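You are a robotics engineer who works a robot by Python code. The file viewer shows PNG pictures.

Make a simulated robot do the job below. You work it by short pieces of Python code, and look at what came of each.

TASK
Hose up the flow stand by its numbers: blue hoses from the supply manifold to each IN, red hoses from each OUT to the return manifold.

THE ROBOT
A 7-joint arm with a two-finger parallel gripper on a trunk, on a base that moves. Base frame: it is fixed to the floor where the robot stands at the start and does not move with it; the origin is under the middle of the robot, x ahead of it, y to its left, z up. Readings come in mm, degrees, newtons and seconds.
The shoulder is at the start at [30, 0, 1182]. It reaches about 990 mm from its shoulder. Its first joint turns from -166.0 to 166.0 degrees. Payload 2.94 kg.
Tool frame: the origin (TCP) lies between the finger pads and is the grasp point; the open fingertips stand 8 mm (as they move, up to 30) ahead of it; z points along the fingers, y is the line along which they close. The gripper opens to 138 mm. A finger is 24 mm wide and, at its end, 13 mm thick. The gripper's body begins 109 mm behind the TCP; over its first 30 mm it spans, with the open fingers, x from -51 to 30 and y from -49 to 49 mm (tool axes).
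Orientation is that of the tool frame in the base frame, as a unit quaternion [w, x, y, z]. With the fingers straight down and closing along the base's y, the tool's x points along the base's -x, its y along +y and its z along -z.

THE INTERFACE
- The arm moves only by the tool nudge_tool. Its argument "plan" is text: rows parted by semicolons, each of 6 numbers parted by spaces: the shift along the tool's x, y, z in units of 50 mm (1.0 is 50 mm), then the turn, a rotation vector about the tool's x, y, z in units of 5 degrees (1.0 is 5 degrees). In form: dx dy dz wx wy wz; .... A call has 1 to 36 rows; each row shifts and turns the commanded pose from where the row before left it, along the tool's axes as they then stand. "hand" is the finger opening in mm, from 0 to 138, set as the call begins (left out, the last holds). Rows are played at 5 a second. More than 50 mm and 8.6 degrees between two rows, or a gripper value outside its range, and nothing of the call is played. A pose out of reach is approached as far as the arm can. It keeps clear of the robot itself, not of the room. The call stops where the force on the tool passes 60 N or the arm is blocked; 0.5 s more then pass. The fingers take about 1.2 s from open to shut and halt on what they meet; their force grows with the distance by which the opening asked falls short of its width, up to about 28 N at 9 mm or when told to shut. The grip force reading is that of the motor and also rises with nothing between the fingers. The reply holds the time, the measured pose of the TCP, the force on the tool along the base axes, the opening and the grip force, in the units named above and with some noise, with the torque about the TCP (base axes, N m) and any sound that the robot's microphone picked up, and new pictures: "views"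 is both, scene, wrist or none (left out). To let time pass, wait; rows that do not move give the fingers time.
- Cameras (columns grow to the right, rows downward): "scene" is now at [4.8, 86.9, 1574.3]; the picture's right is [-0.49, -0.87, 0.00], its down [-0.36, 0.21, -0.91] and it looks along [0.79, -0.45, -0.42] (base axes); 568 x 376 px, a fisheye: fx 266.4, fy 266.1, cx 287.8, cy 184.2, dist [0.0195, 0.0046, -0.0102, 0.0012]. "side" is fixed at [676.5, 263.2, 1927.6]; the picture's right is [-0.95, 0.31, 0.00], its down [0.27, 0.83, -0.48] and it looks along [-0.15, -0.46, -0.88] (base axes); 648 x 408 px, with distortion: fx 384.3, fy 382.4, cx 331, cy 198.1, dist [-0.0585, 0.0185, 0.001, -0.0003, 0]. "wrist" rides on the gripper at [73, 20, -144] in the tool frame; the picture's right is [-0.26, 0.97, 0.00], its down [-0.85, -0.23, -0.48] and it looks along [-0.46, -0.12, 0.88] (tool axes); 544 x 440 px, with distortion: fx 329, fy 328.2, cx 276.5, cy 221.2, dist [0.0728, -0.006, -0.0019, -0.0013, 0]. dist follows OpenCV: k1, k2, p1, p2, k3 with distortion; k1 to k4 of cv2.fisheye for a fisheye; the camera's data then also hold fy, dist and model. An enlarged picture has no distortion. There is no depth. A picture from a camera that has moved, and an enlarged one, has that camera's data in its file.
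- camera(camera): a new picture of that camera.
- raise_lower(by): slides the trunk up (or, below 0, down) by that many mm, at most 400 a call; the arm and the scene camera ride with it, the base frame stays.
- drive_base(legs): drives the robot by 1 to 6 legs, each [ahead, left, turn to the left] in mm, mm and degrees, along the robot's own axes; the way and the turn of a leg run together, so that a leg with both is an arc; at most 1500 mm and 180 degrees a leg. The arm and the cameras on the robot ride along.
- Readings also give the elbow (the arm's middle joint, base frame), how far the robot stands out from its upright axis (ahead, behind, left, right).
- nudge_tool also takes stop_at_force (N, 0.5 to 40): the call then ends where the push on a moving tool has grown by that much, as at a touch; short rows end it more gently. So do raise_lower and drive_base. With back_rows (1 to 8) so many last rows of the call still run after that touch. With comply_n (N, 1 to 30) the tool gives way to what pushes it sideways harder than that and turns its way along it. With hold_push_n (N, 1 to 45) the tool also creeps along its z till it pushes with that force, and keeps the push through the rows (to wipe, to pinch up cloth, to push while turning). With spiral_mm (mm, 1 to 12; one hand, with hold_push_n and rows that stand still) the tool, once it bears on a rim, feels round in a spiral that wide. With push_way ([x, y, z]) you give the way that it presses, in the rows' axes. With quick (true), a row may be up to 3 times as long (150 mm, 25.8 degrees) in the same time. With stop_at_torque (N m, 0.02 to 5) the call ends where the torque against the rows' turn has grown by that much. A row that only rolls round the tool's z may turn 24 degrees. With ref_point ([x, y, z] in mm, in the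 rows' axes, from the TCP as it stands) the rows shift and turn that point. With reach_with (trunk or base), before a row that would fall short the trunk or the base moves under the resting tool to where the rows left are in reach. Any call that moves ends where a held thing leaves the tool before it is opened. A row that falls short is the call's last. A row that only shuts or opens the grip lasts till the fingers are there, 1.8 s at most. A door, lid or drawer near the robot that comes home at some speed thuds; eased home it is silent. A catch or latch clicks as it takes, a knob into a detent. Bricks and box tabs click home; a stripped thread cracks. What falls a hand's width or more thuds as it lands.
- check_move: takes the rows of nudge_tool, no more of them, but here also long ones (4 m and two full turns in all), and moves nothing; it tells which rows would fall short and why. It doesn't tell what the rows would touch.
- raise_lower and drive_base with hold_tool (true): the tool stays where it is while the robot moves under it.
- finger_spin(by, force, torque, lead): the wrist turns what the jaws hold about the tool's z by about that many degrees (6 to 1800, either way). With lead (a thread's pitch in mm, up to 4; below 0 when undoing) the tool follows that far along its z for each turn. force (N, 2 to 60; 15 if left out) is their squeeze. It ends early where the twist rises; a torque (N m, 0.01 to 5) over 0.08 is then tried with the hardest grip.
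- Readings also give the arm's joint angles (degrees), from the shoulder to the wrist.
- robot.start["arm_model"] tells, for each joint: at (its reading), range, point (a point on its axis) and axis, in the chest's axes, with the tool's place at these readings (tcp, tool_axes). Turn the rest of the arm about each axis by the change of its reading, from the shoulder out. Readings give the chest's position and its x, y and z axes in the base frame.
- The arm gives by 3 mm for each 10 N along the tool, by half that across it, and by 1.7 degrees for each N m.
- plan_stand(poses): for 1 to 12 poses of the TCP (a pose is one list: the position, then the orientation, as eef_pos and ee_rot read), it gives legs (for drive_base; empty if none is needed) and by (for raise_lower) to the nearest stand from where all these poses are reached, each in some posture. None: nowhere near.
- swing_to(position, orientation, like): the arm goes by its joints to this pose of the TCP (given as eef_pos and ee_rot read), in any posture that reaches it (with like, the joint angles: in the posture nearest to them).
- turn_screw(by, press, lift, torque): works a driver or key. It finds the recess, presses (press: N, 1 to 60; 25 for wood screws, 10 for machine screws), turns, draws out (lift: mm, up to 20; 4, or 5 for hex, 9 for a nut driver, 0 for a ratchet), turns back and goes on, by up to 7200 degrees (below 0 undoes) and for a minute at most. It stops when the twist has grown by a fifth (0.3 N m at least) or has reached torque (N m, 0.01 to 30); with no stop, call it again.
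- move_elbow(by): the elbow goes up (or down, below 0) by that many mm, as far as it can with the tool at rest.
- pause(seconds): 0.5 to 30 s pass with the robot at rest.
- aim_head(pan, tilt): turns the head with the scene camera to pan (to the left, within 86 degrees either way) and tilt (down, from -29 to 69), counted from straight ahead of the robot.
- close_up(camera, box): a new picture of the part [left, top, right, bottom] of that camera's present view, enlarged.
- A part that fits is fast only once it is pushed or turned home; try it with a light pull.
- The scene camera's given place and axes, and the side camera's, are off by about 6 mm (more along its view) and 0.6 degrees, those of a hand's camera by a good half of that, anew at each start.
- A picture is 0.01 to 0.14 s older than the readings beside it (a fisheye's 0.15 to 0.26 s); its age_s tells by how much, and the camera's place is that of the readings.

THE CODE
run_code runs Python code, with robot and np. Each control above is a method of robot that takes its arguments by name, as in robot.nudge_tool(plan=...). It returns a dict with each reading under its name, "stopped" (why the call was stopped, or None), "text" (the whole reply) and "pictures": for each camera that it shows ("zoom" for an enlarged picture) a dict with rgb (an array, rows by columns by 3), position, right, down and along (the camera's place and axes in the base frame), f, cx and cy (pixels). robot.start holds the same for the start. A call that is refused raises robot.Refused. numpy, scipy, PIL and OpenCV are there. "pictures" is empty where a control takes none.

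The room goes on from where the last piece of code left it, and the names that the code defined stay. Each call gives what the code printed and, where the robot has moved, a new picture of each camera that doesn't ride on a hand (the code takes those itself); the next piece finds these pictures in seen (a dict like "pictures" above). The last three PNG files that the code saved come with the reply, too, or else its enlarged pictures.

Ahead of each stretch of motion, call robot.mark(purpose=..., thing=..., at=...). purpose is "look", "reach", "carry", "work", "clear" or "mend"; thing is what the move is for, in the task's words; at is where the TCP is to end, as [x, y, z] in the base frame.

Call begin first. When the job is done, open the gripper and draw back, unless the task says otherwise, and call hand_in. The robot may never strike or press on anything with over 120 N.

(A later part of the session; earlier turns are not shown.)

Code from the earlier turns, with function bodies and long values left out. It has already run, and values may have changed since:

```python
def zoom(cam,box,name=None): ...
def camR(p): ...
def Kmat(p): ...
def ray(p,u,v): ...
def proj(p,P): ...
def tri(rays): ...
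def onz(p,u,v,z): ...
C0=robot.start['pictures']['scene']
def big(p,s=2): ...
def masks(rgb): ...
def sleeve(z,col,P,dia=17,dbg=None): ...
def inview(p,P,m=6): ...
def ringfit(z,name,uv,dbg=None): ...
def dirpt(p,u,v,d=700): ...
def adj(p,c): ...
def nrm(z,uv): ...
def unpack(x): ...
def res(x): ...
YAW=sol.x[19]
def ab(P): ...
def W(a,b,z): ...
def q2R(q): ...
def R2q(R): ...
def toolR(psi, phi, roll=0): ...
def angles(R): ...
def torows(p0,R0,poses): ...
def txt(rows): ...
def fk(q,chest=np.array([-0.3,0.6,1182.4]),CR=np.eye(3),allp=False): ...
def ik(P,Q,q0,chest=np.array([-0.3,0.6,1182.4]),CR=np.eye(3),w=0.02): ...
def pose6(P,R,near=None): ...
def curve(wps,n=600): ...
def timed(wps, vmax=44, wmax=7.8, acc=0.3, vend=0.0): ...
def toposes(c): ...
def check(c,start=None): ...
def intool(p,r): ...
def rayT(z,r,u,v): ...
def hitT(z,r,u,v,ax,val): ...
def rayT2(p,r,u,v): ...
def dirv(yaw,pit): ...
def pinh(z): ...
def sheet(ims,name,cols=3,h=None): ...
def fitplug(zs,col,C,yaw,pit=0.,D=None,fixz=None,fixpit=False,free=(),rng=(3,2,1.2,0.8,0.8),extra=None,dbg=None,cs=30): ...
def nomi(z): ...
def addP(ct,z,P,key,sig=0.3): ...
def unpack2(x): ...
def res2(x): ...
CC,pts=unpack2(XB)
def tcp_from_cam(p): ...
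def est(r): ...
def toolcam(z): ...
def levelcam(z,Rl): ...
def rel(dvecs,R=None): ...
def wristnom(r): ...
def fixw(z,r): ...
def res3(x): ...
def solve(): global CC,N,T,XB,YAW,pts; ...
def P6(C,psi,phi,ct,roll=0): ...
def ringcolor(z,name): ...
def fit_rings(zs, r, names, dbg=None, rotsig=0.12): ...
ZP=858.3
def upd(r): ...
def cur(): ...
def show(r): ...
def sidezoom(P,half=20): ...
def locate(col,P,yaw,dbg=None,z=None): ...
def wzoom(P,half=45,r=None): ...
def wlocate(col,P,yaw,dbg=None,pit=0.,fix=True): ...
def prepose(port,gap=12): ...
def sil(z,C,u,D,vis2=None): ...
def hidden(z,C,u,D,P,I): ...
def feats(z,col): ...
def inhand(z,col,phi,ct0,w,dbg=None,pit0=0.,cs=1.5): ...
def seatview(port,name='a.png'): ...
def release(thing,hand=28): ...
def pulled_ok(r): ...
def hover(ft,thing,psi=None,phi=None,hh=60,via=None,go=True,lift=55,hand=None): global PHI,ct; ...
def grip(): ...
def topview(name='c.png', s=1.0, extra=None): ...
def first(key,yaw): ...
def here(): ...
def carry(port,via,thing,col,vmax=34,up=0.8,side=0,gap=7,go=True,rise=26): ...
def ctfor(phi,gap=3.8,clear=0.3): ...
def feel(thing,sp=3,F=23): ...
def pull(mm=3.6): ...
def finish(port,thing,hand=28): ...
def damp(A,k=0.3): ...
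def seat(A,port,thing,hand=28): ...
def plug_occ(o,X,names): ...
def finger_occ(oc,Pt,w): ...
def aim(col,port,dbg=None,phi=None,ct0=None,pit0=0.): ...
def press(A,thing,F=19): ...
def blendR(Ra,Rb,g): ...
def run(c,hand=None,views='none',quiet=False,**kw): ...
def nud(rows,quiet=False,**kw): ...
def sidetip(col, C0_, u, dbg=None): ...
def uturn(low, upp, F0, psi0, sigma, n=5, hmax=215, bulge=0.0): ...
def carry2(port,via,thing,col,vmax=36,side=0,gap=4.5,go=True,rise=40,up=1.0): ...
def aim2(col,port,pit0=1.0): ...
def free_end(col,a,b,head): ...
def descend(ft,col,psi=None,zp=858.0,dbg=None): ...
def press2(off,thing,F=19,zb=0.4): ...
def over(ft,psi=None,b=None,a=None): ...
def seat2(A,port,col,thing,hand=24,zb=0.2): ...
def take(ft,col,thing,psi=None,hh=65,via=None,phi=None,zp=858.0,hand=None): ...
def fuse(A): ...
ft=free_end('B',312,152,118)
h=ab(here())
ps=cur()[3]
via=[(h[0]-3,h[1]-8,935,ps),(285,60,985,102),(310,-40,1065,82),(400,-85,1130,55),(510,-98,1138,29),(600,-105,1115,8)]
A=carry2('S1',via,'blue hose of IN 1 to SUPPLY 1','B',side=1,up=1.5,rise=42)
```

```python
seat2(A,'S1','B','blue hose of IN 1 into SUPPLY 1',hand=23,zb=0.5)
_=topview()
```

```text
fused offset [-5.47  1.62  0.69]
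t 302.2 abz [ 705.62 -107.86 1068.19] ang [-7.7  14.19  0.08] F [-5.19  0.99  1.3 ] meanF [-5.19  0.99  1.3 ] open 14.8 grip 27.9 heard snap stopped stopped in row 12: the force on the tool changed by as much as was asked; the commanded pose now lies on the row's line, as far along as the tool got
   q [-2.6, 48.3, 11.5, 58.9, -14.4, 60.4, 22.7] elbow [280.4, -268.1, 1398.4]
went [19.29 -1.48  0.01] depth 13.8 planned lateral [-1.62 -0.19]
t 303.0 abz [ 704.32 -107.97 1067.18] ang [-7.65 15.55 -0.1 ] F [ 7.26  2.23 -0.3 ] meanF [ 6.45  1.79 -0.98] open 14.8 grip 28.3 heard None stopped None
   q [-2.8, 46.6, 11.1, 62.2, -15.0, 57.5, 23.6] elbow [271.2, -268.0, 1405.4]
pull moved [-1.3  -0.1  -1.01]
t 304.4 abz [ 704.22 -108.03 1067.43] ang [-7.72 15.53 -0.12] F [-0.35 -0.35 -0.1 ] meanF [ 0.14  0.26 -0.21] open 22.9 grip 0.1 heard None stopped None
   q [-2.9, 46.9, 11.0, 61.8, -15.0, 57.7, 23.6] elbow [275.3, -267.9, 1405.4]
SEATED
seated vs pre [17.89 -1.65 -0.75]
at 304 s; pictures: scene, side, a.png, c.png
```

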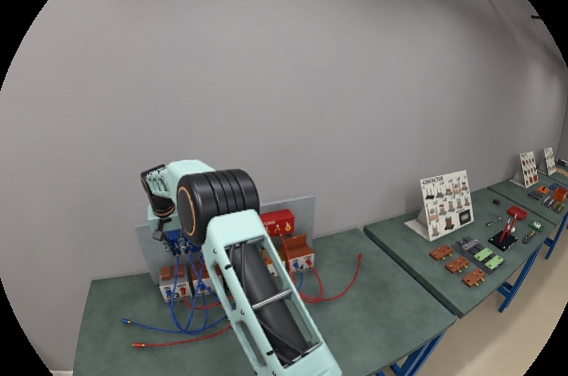

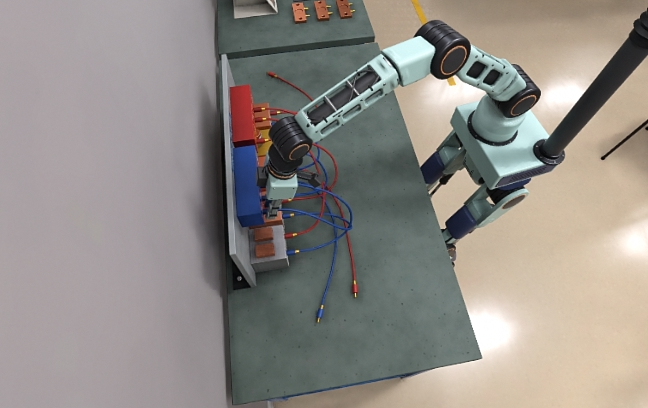

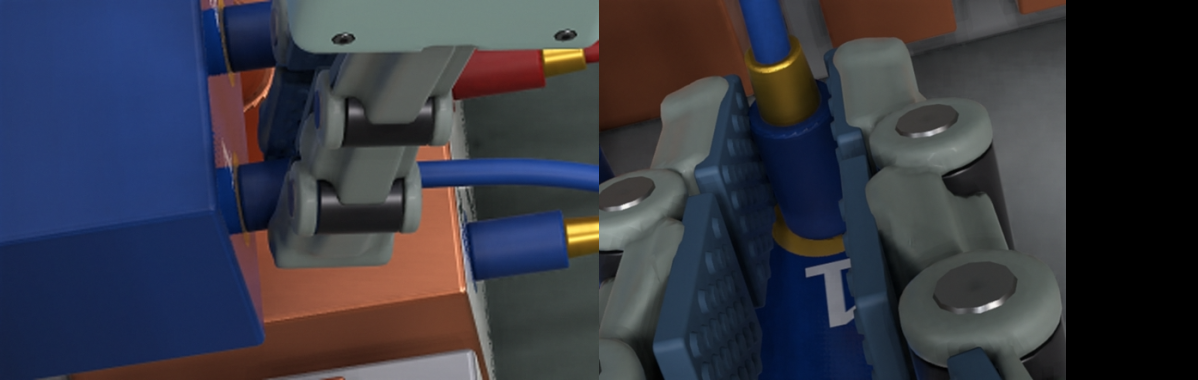

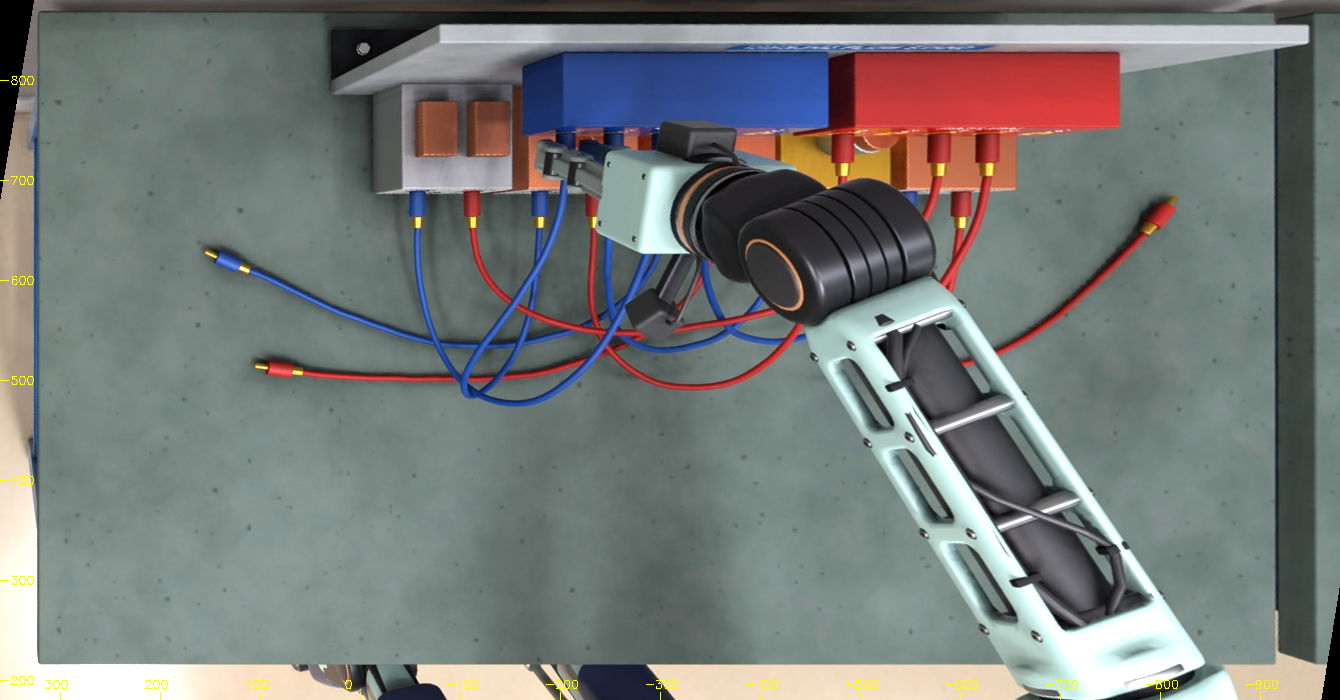

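```python
ft=free_end('R',512,80,84)
take(ft,'R','red hose of OUT 5, free plug',hh=60,hand=28,zp=857.8,via=[np.r_[W(560,70,1135),45,15,0]])
h=ab(here()); ps=cur()[3]
via=[(h[0]-15,h[1]-3,895,ps+2),(420,50,905,92),(330,-50,930,106),(285,-180,985,102),(325,-295,1075,75),(425,-375,1135,37),(520,-455,1138,0),(595,-500,1112,-13)]
A=carry2('T5',via,'red hose of OUT 5 to RETURN 5','R',side=-0.5,up=1.2,rise=42,vmax=42)
```

```text
free end [513.56  81.89 858.3 ] 74.6 80 0.72
15 every row is in reach
t 307.9 abz [512.05  69.73 944.75] ang [74.65 14.97 -0.01] F [ 0.61 -0.02  0.2 ] meanF [ 0.61 -0.02  0.2 ] open 27.3 grip 0.1 heard None stopped None
   q [-0.1, 49.0, 34.5, 89.2, -21.5, 39.5, -36.6] elbow [279.6, -264.9, 1398.9]
  err [-0.06 -1.16  1.95] [ 0.08 -0.03 -0.01]
plug [513.74  80.74 858.3 ] 74.3 72 0.66 free [513.2   78.93 861.24] -1.3
t 309.4 abz [510.46  69.81 882.32] ang [74.13 15.03  0.08] F [-0.72  0.1  -0.2 ] meanF [-0.72  0.1  -0.2 ] open 27.3 grip 0.1 heard None stopped None
   q [-2.3, 54.9, 31.1, 89.2, -23.6, 33.3, -35.6] elbow [300.1, -258.5, 1366.6]
  err [-1.64  1.06  0.02] [-0.15  0.03  0.08]
in tool [-4.47 -0.75 26.  ] yaw 0.04 pit -0.17 level error (along,side,up) [-0.04 -0.75  0.54] 68 0.4
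t 310.2 abz [511.12  69.8  882.45] ang [74.12 15.05  0.06] F [-0.06 -0.31 -0.8 ] meanF [-0.18  0.13 -0.04] open 15.0 grip 28.1 heard None stopped None
   q [-2.3, 54.9, 31.1, 89.1, -23.6, 33.3, -35.6] elbow [300.1, -258.5, 1366.6]
33 every row is in reach
t 317.3 abz [ 686.15 -498.39 1066.36] ang [-8.   14.86  0.01] F [ 0.64  0.49 -0.2 ] meanF [ 0.64  0.49 -0.2 ] open 15.0 grip 27.7 heard None stopped None
   q [47.8, 51.4, 40.3, 63.1, -30.5, 60.7, -3.6] elbow [205.1, -492.1, 1387.4]
  err [-1.35 -1.01 -1.99] [-0.05 -0.14  0.01]
rings [-0.02  1.   -0.75 -0.06 -0.17 -0.01] {'T5': 22, 'T4': 17, 'T3': 41, 'T2': 60} 0.118
in hand [-5.65 -0.19 28.26] pit 0.87 47 0.86 | tip-port [-4.54 -0.21 -1.9 ] axis deg (b,z) [0.24 0.9 ]
side - wrist [-0.06 -0.8  -0.  ] 36 0.77
at 317 s; pictures: scene, side, c.png, a.png, b.png
```

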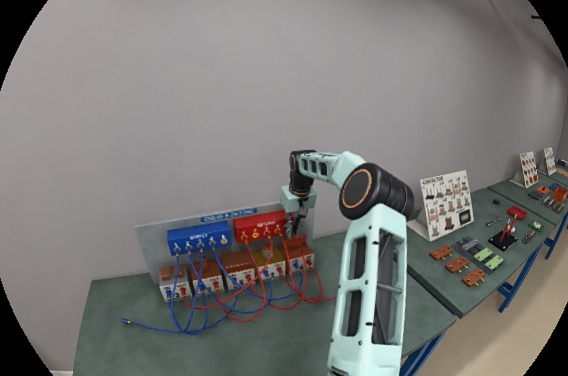

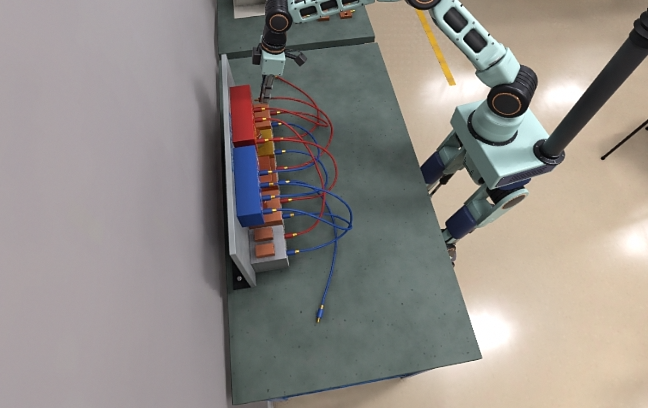

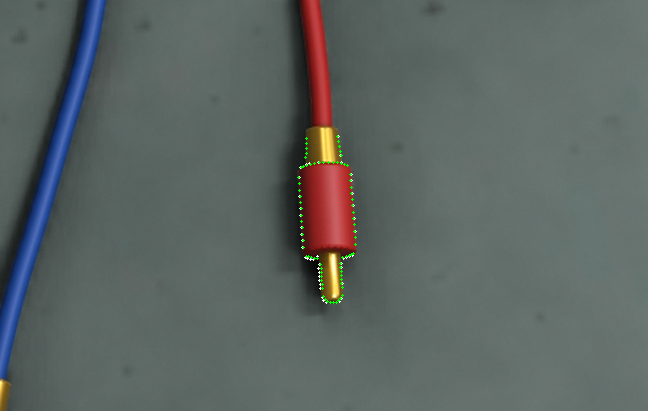

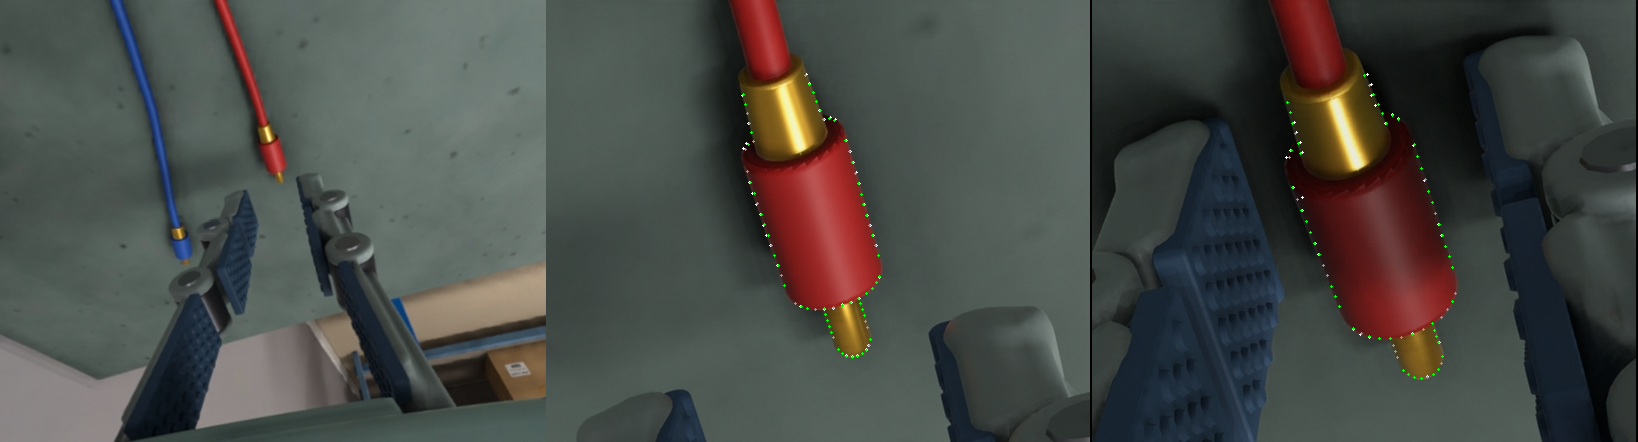

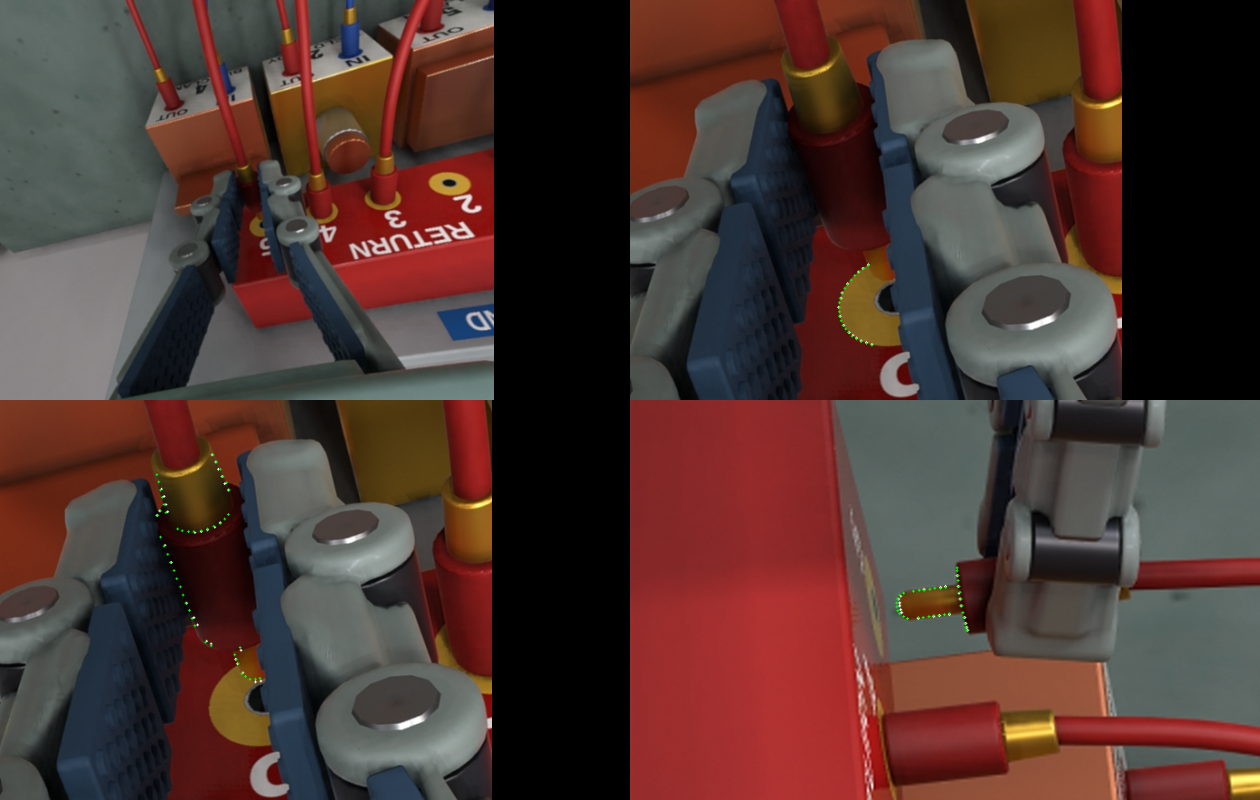

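```python
seat2(A,'T5','R','red hose of OUT 5 into RETURN 5',hand=23,zb=-0.2)
_=topview()
```

```text
fused offset [-4.57 -0.37 -1.86]
t 320.3 abz [ 704.85 -497.07 1068.44] ang [-8.02 13.84  0.03] F [-6.87  0.05  0.4 ] meanF [-6.87  0.05  0.4 ] open 15.0 grip 27.6 heard snap stopped stopped in row 13: the force on the tool changed by as much as was asked; the commanded pose now lies on the row's line, as far along as the tool got
   q [43.8, 55.3, 39.1, 54.0, -30.6, 65.8, -4.9] elbow [228.2, -488.9, 1367.0]
went [18.7   1.33  2.07] depth 14.1 planned lateral [0.37 1.66]
t 321.2 abz [ 705.06 -497.66 1068.33] ang [-8.18 15.41 -0.01] F [ 8.13 -1.09 -3.  ] meanF [ 7.35 -1.87 -2.7 ] open 15.0 grip 28.1 heard None stopped None
   q [45.4, 53.5, 39.4, 58.0, -30.3, 62.4, -4.2] elbow [218.4, -489.2, 1374.0]
pull moved [ 0.21 -0.6  -0.11]
t 322.6 abz [ 705.19 -497.83 1068.35] ang [-8.22 15.44  0.03] F [ 0.01 -0.1   0.6 ] meanF [ 0.03 -0.32  0.19] open 22.7 grip 0.1 heard None stopped None
   q [45.2, 53.8, 39.3, 57.4, -30.3, 62.6, -4.3] elbow [220.5, -489.5, 1375.4]
SEATED
seated vs pre [19.04  0.56  1.99]
at 323 s; pictures: scene, side, a.png, c.png
```

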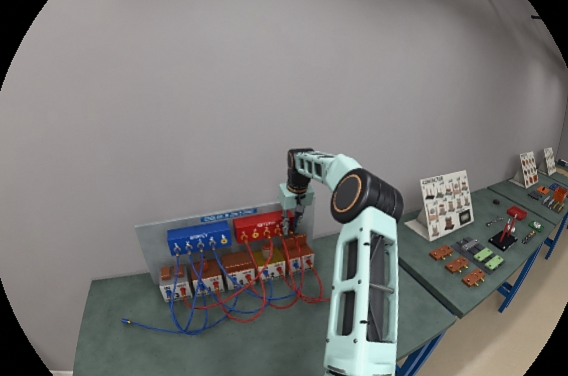

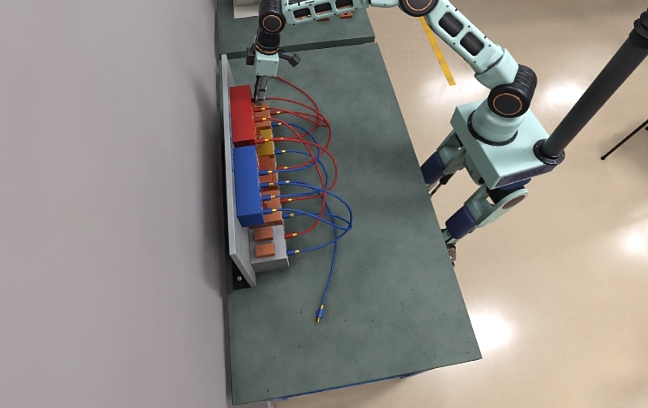

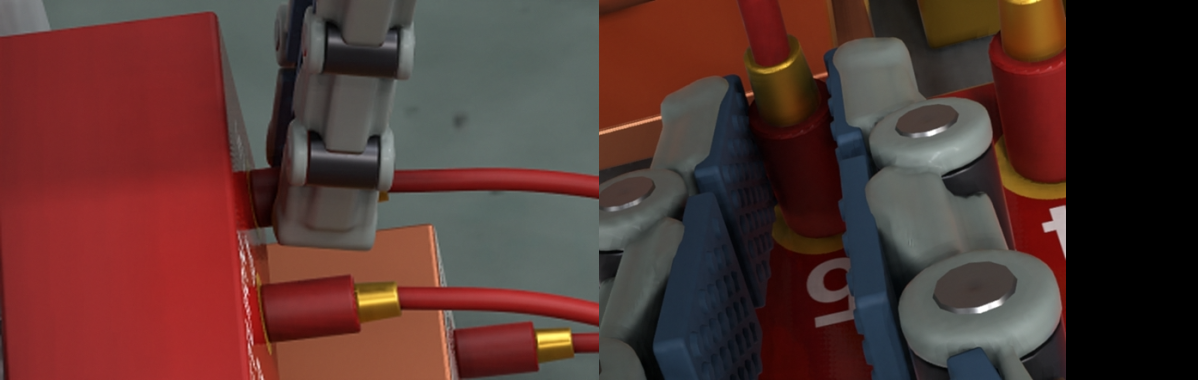

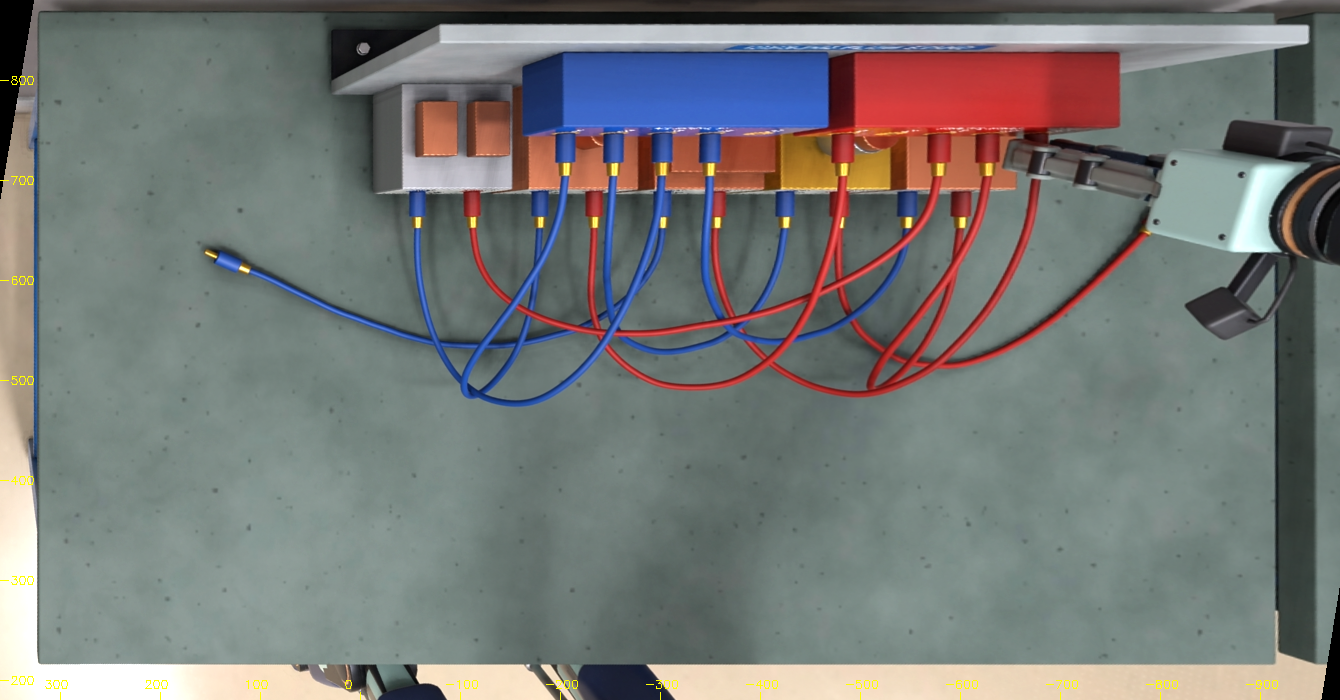

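```python
ft=fitplug([sidezoom(W(668,-800,ZP))],'R',W(668,-800,ZP),-50,fixz=ZP+0.6,fixpit=True,dbg=(dbg:=[])); sheet(dbg,'a.png'); print(ab(ft['C']),ft['yaw'],ft['n'],ft['rms'])
# the side view is partly covered; use the earlier picture and the scene camera as well
p=dict(C0,**{k:seen['scene'][k] for k in ('position','right','down','along')}); uv=proj(p,W(668,-800,ZP))[0]; print(uv)
ftg=dict(C=W(669,-798,ZP),yaw=-42+YAW)
for ph in (20,23,26):
    print(ph); c=hover(ftg,'x',phi=ph,go=False,via=[np.r_[W(640,-700,1125),-30,ph,0]])
```

```text
[ 664.86 -794.96  858.9 ] -46.23184195474756 13 0.39
[360.34 254.81]
20
14 every row is in reach
23
14 every row is in reach
26
14 every row is in reach
at 323 s; pictures: scene, side, a.png
```

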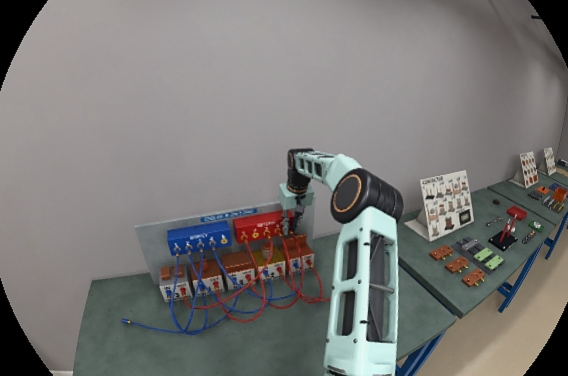

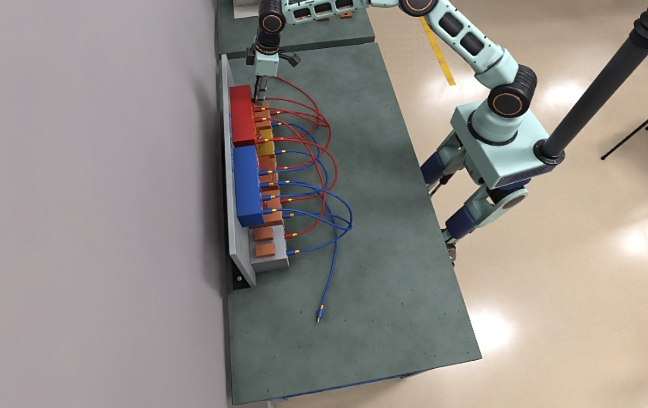

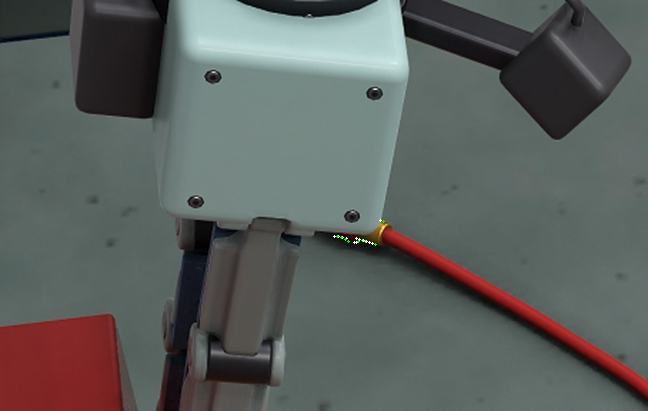

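```python
ftg=dict(C=W(670,-800,ZP),yaw=-40+YAW)
take(ftg,'R','red hose of OUT 2, free plug',hh=60,hand=30,zp=857.8,phi=23,via=[np.r_[W(640,-700,1125),-30,21,0]])
h=ab(here()); ps=cur()[3]
via=[(h[0]-18,h[1]+3,895,ps-4),(580,-805,905,-72),(460,-760,920,-96),(350,-650,950,-110),(305,-525,1015,-103),(345,-430,1095,-76),(432,-390,1138,-48),(520,-380,1140,-27),(598,-377,1114,-13)]
A=carry2('T2',via,'red hose of OUT 2 to RETURN 2','R',side=-0.3,up=1.8,rise=42,vmax=42)
```

```text
14 every row is in reach
t 325.8 abz [ 656.78 -791.    944.31] ang [-47.74  22.76   0.17] F [ 0.03 -0.2  -0.4 ] meanF [ 0.03 -0.2  -0.4 ] open 29.7 grip 0.0 heard None stopped None
   q [53.6, 74.2, 25.1, 33.5, -28.7, 52.7, 9.7] elbow [210.9, -566.1, 1250.6]
  err [-2.22 -0.22  1.31] [ 0.2  -0.24  0.17]
plug [ 666.93 -799.75  858.3 ] -47.9 68 0.86 free [ 665.47 -798.12  861.08] -1.1
t 327.3 abz [ 654.68 -789.03  882.8 ] ang [-47.67  22.86   0.19] F [1.26 0.38 0.6 ] meanF [1.26 0.38 0.6 ] open 29.7 grip 0.0 heard None stopped None
   q [53.4, 78.6, 23.5, 34.6, -28.8, 47.0, 10.5] elbow [215.3, -568.5, 1227.5]
  err [-0.48  0.87  0.3 ] [ 0.23 -0.14  0.19]
in tool [-4.69 -0.77 27.48] yaw -0.27 pit -0.31 level error (along,side,up) [ 0.7  -0.77  1.24] 62 0.47
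t 328.0 abz [ 654.8  -788.92  882.75] ang [-48.18  22.87   0.2 ] F [-0.79 -0.11  0.7 ] meanF [0.   0.14 0.23] open 14.7 grip 28.5 heard None stopped None
   q [53.2, 78.6, 23.3, 34.6, -28.8, 47.0, 11.1] elbow [216.1, -569.2, 1225.8]
33 every row is in reach
t 335.1 abz [ 683.38 -376.7  1068.09] ang [-8.15 23.06 -0.02] F [-0.45 -0.37 -0.8 ] meanF [-0.45 -0.37 -0.8 ] open 14.7 grip 27.6 heard None stopped None
   q [16.4, 34.7, -1.3, 84.7, 7.0, 38.0, -13.8] elbow [211.8, -352.6, 1460.1]
  err [-0.02  0.68 -0.27] [-0.2   0.06 -0.02]
rings [-0.92  0.79 -0.84 -0.07 -0.13 -0.07] {'T2': 21, 'T1': 17, 'T4': 29, 'S5': 60, 'T5': 41} 0.149
in hand [-5.75 -0.08 30.43] pit 2.05 42 1.26 | tip-port [-3.83  0.82  0.46] axis deg (b,z) [-0.18  2.26]
side - wrist [ 0.66  0.61 -0.  ] 37 0.97
at 335 s; pictures: scene, side, a.png, b.png
```

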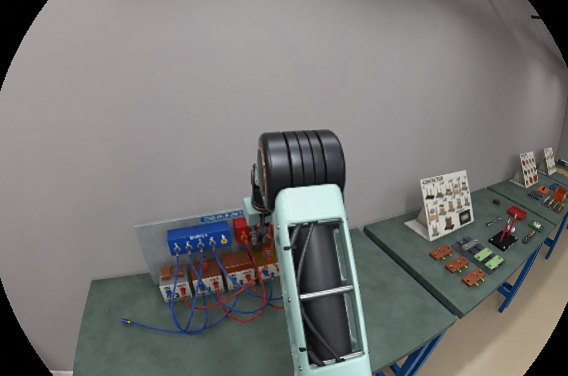

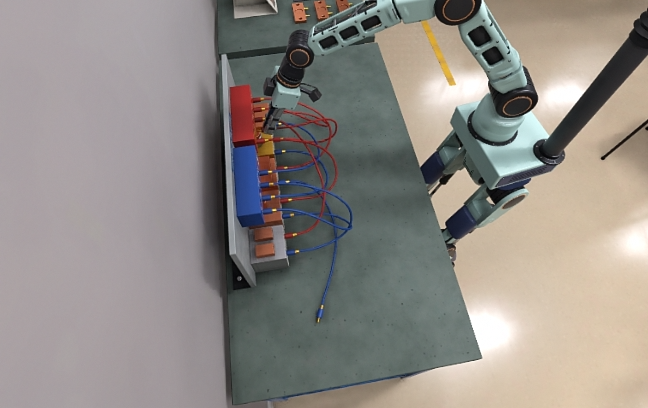

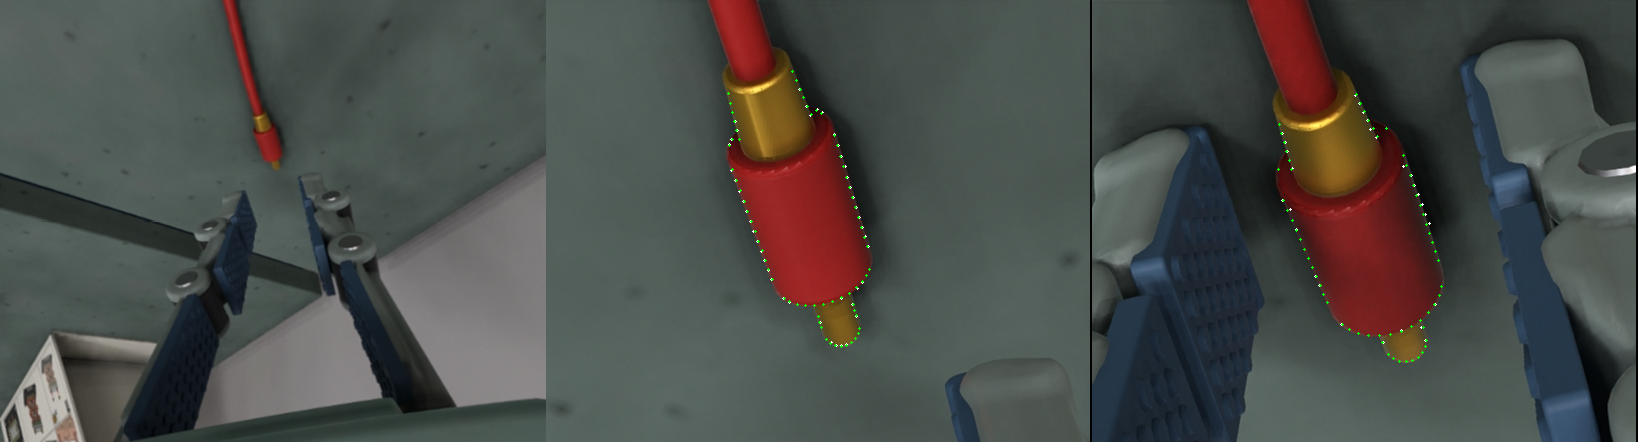

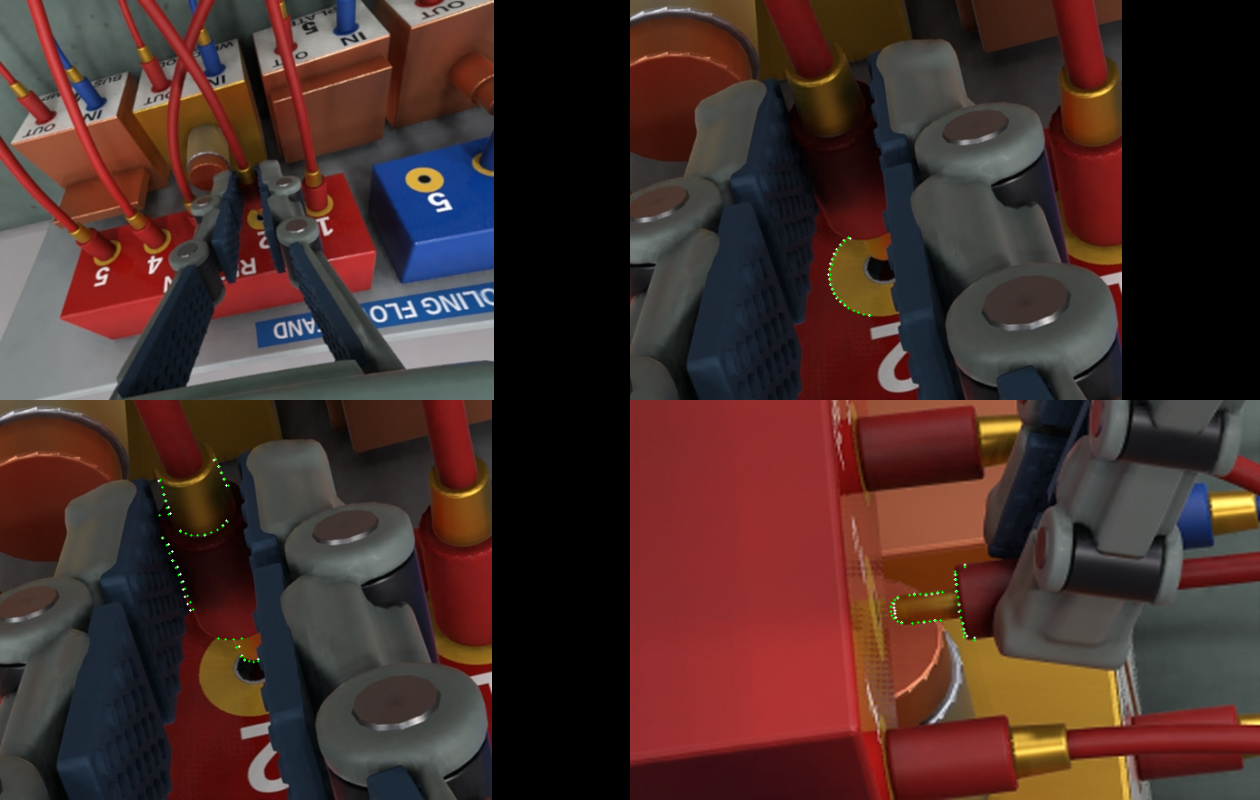

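```python
seat2(A,'T2','R','red hose of OUT 2 into RETURN 2',hand=23); _=topview()
```

```text
fused offset [-3.5   0.9   0.15]
t 338.2 abz [ 700.67 -377.56 1068.13] ang [-8.08 21.81 -0.13] F [-4.64 -0.04  2.9 ] meanF [-4.64 -0.04  2.9 ] open 14.7 grip 28.1 heard snap stopped stopped in row 13: the force on the tool changed by as much as was asked; the commanded pose now lies on the row's line, as far along as the tool got
   q [15.8, 38.2, -1.8, 78.4, 6.4, 42.1, -12.9] elbow [226.6, -358.3, 1444.8]
went [17.29 -0.86  0.03] depth 13.8 planned lateral [-0.9   0.05]
t 339.1 abz [ 700.11 -377.21 1067.21] ang [-8.08 23.33 -0.1 ] F [ 6.25 -1.35 -0.3 ] meanF [ 5.34 -0.04 -1.24] open 14.7 grip 27.6 heard None stopped None
   q [16.2, 37.0, -1.4, 80.8, 6.8, 39.3, -13.5] elbow [223.7, -355.5, 1450.4]
pull moved [-0.56  0.35 -0.91]
t 340.9 abz [ 700.13 -376.82 1067.74] ang [-8.05 23.25 -0.13] F [-0.14 -0.42  0.7 ] meanF [-0.02  0.23  0.05] open 23.0 grip 0.1 heard None stopped None
   q [16.1, 37.2, -1.4, 80.5, 6.7, 39.5, -13.4] elbow [226.0, -356.7, 1450.8]
SEATED
seated vs pre [16.75 -0.11 -0.35]
at 341 s; pictures: scene, side, a.png, c.png
```

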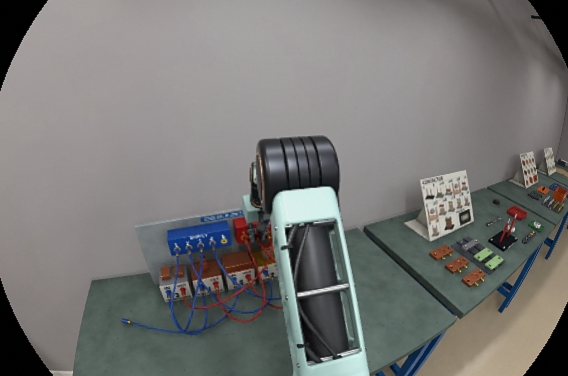

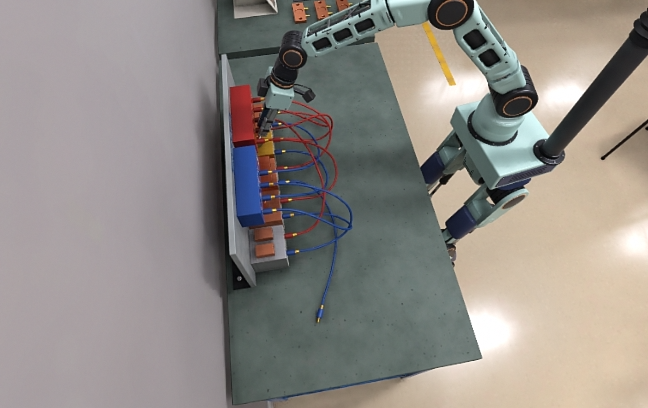

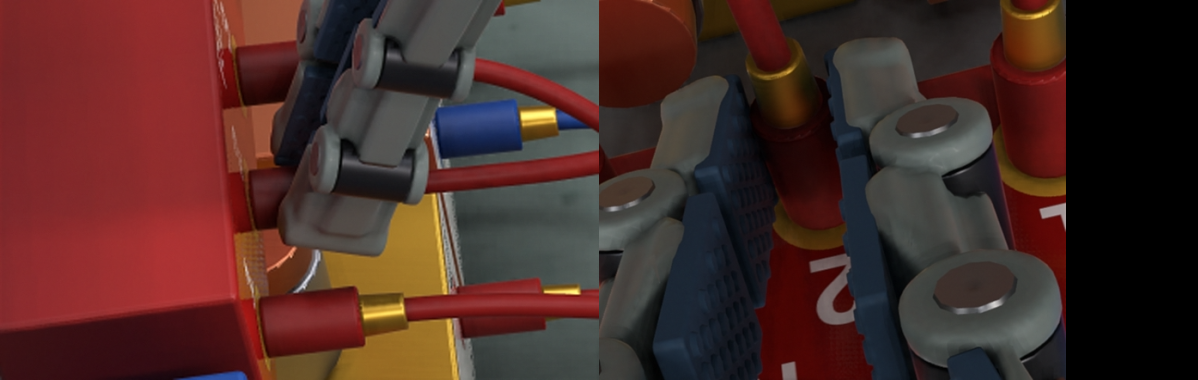

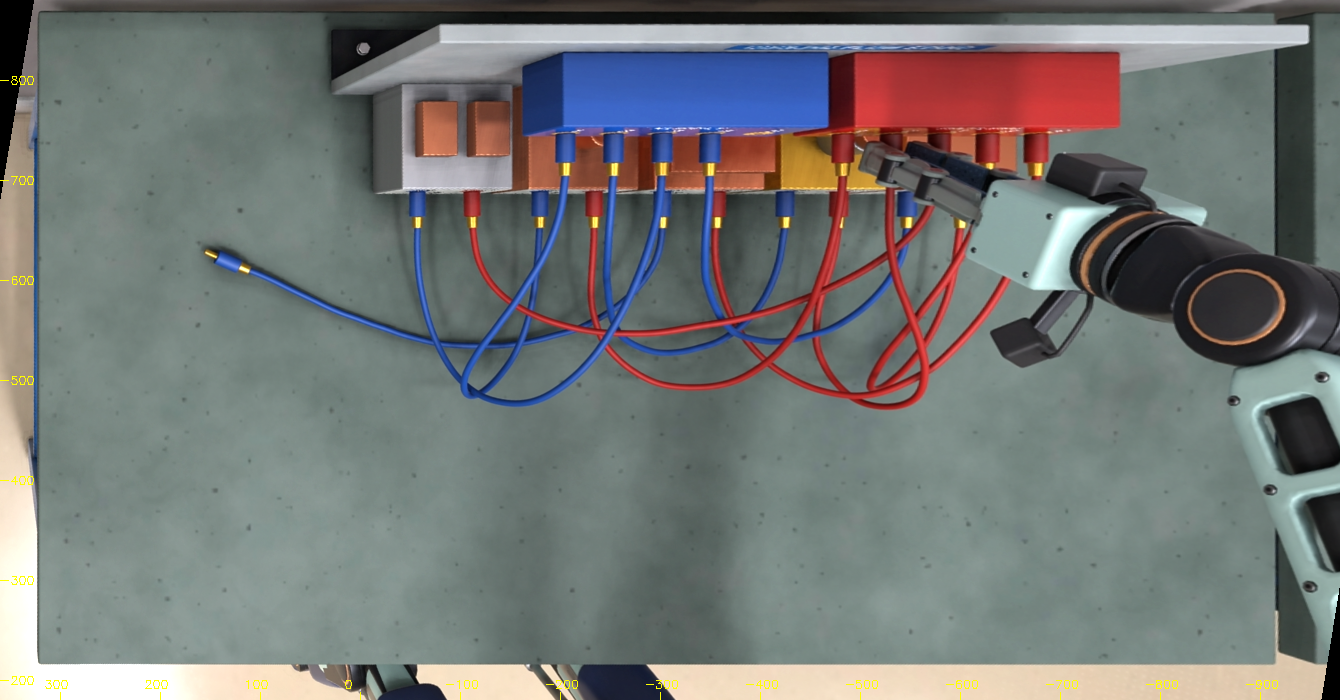

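```python
ft=free_end('B',620,125,66)
print(ft)
print({k:np.round(ab(v),1) for k,v in pts.items()})
```

```text
free end [620.84 133.39 858.3 ] 58.8 82 0.62
{'C': array([633.32,  46.28, 858.3 ]), 'yaw': np.float64(58.77503286037046), 'pit': np.float64(4.519259555790218e-05), 'u': array([0.52, 0.86, 0.  ]), 'D': {'L': 23.5, 'r': 7.2, 'Ln': 13.7, 'rn': 2.73, 'Lf': 11.0, 'rf1': 5.25, 'rf2': 4.2, 'rf0': 4.96}, 'n': 82, 'rms': 0.62}
{('B1', 0): array([ 604.6, -411.7,  859. ]), ('B1', 1): array([608.4, 104.5, 859. ]), ('R1', 0): array([ 631.6, -665.7,  859. ]), ('R1', 1): array([ 642. , -149.6,  859. ]), ('R2', 0): array([ 487.2, -715.5,  859. ]), ('R2', 1): array([ 487.5, -199. ,  859. ]), ('R3', 0): array([ 530.3, -364.1,  859. ]), ('R3', 1): array([530.8, 152.1, 859. ]), ('R4', 0): array([ 437.2, -340.2,  859. ]), ('R4', 1): array([485.7, 173.8, 859. ]), ('R5', 0): array([ 390.5, -324.2,  859. ]), ('R5', 1): array([390.1, 192.1, 859. ]), ('B2', 0): array([ 363.8, -683.6,  859. ]), ('B2', 1): array([ 363.9, -166.9,  859. ]), ('B3', 0): array([ 325.6, -341.1,  859. ]), ('B3', 1): array([322.5, 175.1, 859. ]), ('B4', 0): array([ 279., -484.,  859.]), ('B4', 1): array([279. ,  32.7, 859. ]), ('B5', 0): array([300., 242., 859.]), ('B5', 1): array([816.4, 239.3, 859. ]), 'I3': array([689.3, -40.4, 898.3]), 'O3': array([689.3, -92.4, 898.3]), 'I1': array([ 689.3, -158.4,  898.3]), 'O1': array([ 689.3, -210.4,  898.3]), 'I5': array([ 689.3, -276.4,  898.3]), 'O5': array([ 689.3, -328.4,  898.3]), 'I2': array([ 689.3, -394.4,  898.3]), 'O2': array([ 689.3, -446.4,  898.3]), 'I4': array([ 689.3, -512.4,  898.3]), 'O4': array([ 689.3, -564.4,  898.3]), 'S1': array([ 729.1, -107.4, 1042.4]), 'S2': array([ 729.1, -147.4, 1042.4]), 'S3': array([ 729.1, -187.4, 1042.4]), 'S4': array([ 729.1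, -227.4, 1042.4]), 'S5': array([ 729.1, -267.4, 1042.4]), 'T1': array([ 729.1, -337.4, 1042.4]), 'T2': array([ 729.1, -377.4, 1042.4]), 'T3': array([ 729.1, -417.4, 1042.4]), 'T4': array([ 729.1, -457.4, 1042.4]), 'T5': array([ 729.1, -497.4, 1042.4])}
at 341 s; pictures: c.png
```

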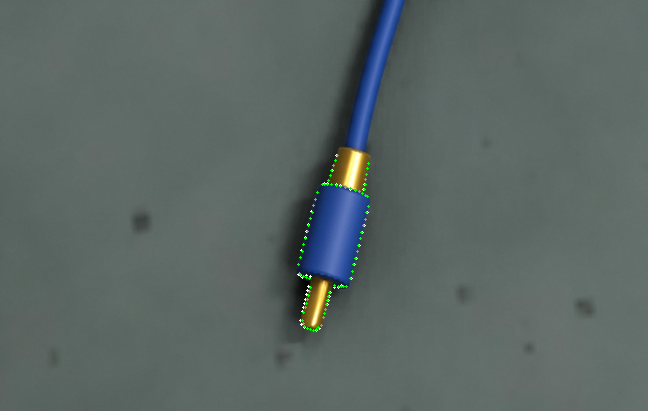

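```python
print(cur(), ab(here()))
```

```text
[ 641.32 -469.98 1067.74   -8.05   23.25   -0.13] [ 714.59 -376.9  1043.1 ]
at 341 s; pictures: none, as the robot has not moved
```

```python
via=[np.r_[W(655,-330,1140),-2,20,0],np.r_[W(605,70,1135),35,15,0]]
c=hover(ft,'x',phi=15,hh=60,via=via,go=False)
for x in c: print(np.round(ab(x[:3]),0),np.round(x[3:],1))
```

```text
20 every row is in reach
[ 698. -377. 1073.] [-8.  23.2 -0.1]
[ 690. -375. 1090.] [-7.9 23.2 -0.1]
[ 677. -367. 1116.] [-6.8 22.6 -0.1]
[ 661. -335. 1133.] [-3.  20.9 -0. ]
[ 653. -294. 1136.] [ 1.1 19.9 -0. ]
[ 646. -252. 1138.] [ 5.1 19.2 -0. ]
[ 640. -210. 1138.] [ 9.  18.6 -0. ]
[ 635. -168. 1138.] [12.9 18.  -0. ]
[ 630. -126. 1137.] [16.8 17.5  0. ]
[ 624.  -84. 1136.] [20.7 16.9  0. ]
[ 620.  -42. 1133.] [24.6 16.4  0. ]
[ 615.   -1. 1126.] [28.4 15.9  0. ]
[ 612.   40. 1115.] [32.1 15.4  0. ]
[ 611.   75. 1092.] [35.2 15.1  0. ]
[ 615.   89. 1053.] [36.8 15.   0. ]
[ 618.  101. 1012.] [41.8 15.   0. ]
[618. 111. 978.] [49. 15.  0.]
[617. 118. 957.] [54.4 15.   0. ]
[617. 122. 946.] [57.7 15.   0. ]
[616. 123. 943.] [58.8 15.   0. ]
at 341 s; pictures: scene, side
```

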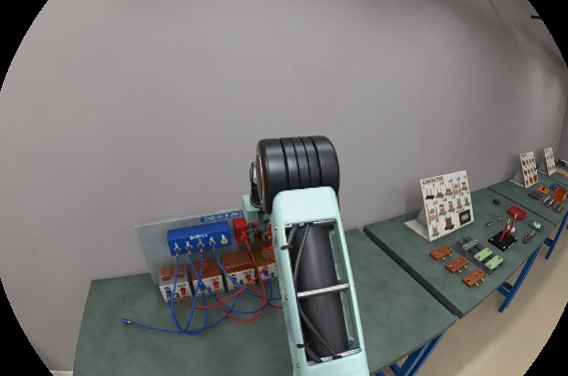

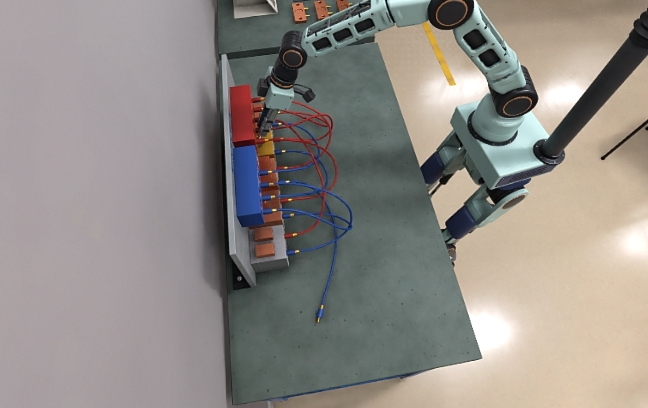

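```python
r=take(ft,'B','blue hose of IN 5, free plug',hh=60,hand=28,zp=857.8,phi=15,via=via)
```

```text
20 every row is in reach
t 345.3 abz [615.92 122.47 941.64] ang [58.75 14.92 -0.01] F [-0.14 -0.42 -0.9 ] meanF [-0.14 -0.42 -0.9 ] open 28.1 grip 0.1 heard None stopped None
   q [-15.7, 61.2, 17.2, 57.0, -8.1, 50.8, -31.7] elbow [307.2, -185.9, 1328.6]
  err [-0.53 -0.72 -1.15] [-0.03 -0.08 -0.01]
plug [620.36 133.64 858.3 ] 58.6 70 0.79 free [619.14 131.7  861.75] -1.4
t 346.7 abz [615.65 121.72 881.82] ang [58.64 14.93 -0.03] F [-0.35  0.35  1.3 ] meanF [-0.35  0.35  1.3 ] open 27.5 grip 0.1 heard None stopped None
   q [-15.9, 66.3, 16.6, 57.2, -8.6, 45.6, -32.1] elbow [314.5, -185.8, 1299.3]
  err [ 0.11 -0.82 -0.47] [ 0.05 -0.07 -0.03]
in tool [-4.99 -0.36 24.9 ] yaw -0.24 pit -0.47 level error (along,side,up) [ 0.17 -0.36  1.73] 68 0.37
t 347.7 abz [614.84 121.97 881.39] ang [58.73 14.9   0.05] F [-0.21  0.07  0.8 ] meanF [-0.39  0.1   1.23] open 14.7 grip 27.8 heard None stopped None
   q [-15.9, 66.4, 16.6, 57.2, -8.6, 45.6, -32.2] elbow [314.5, -185.8, 1299.3]
at 348 s; pictures: scene, side, a.png
```

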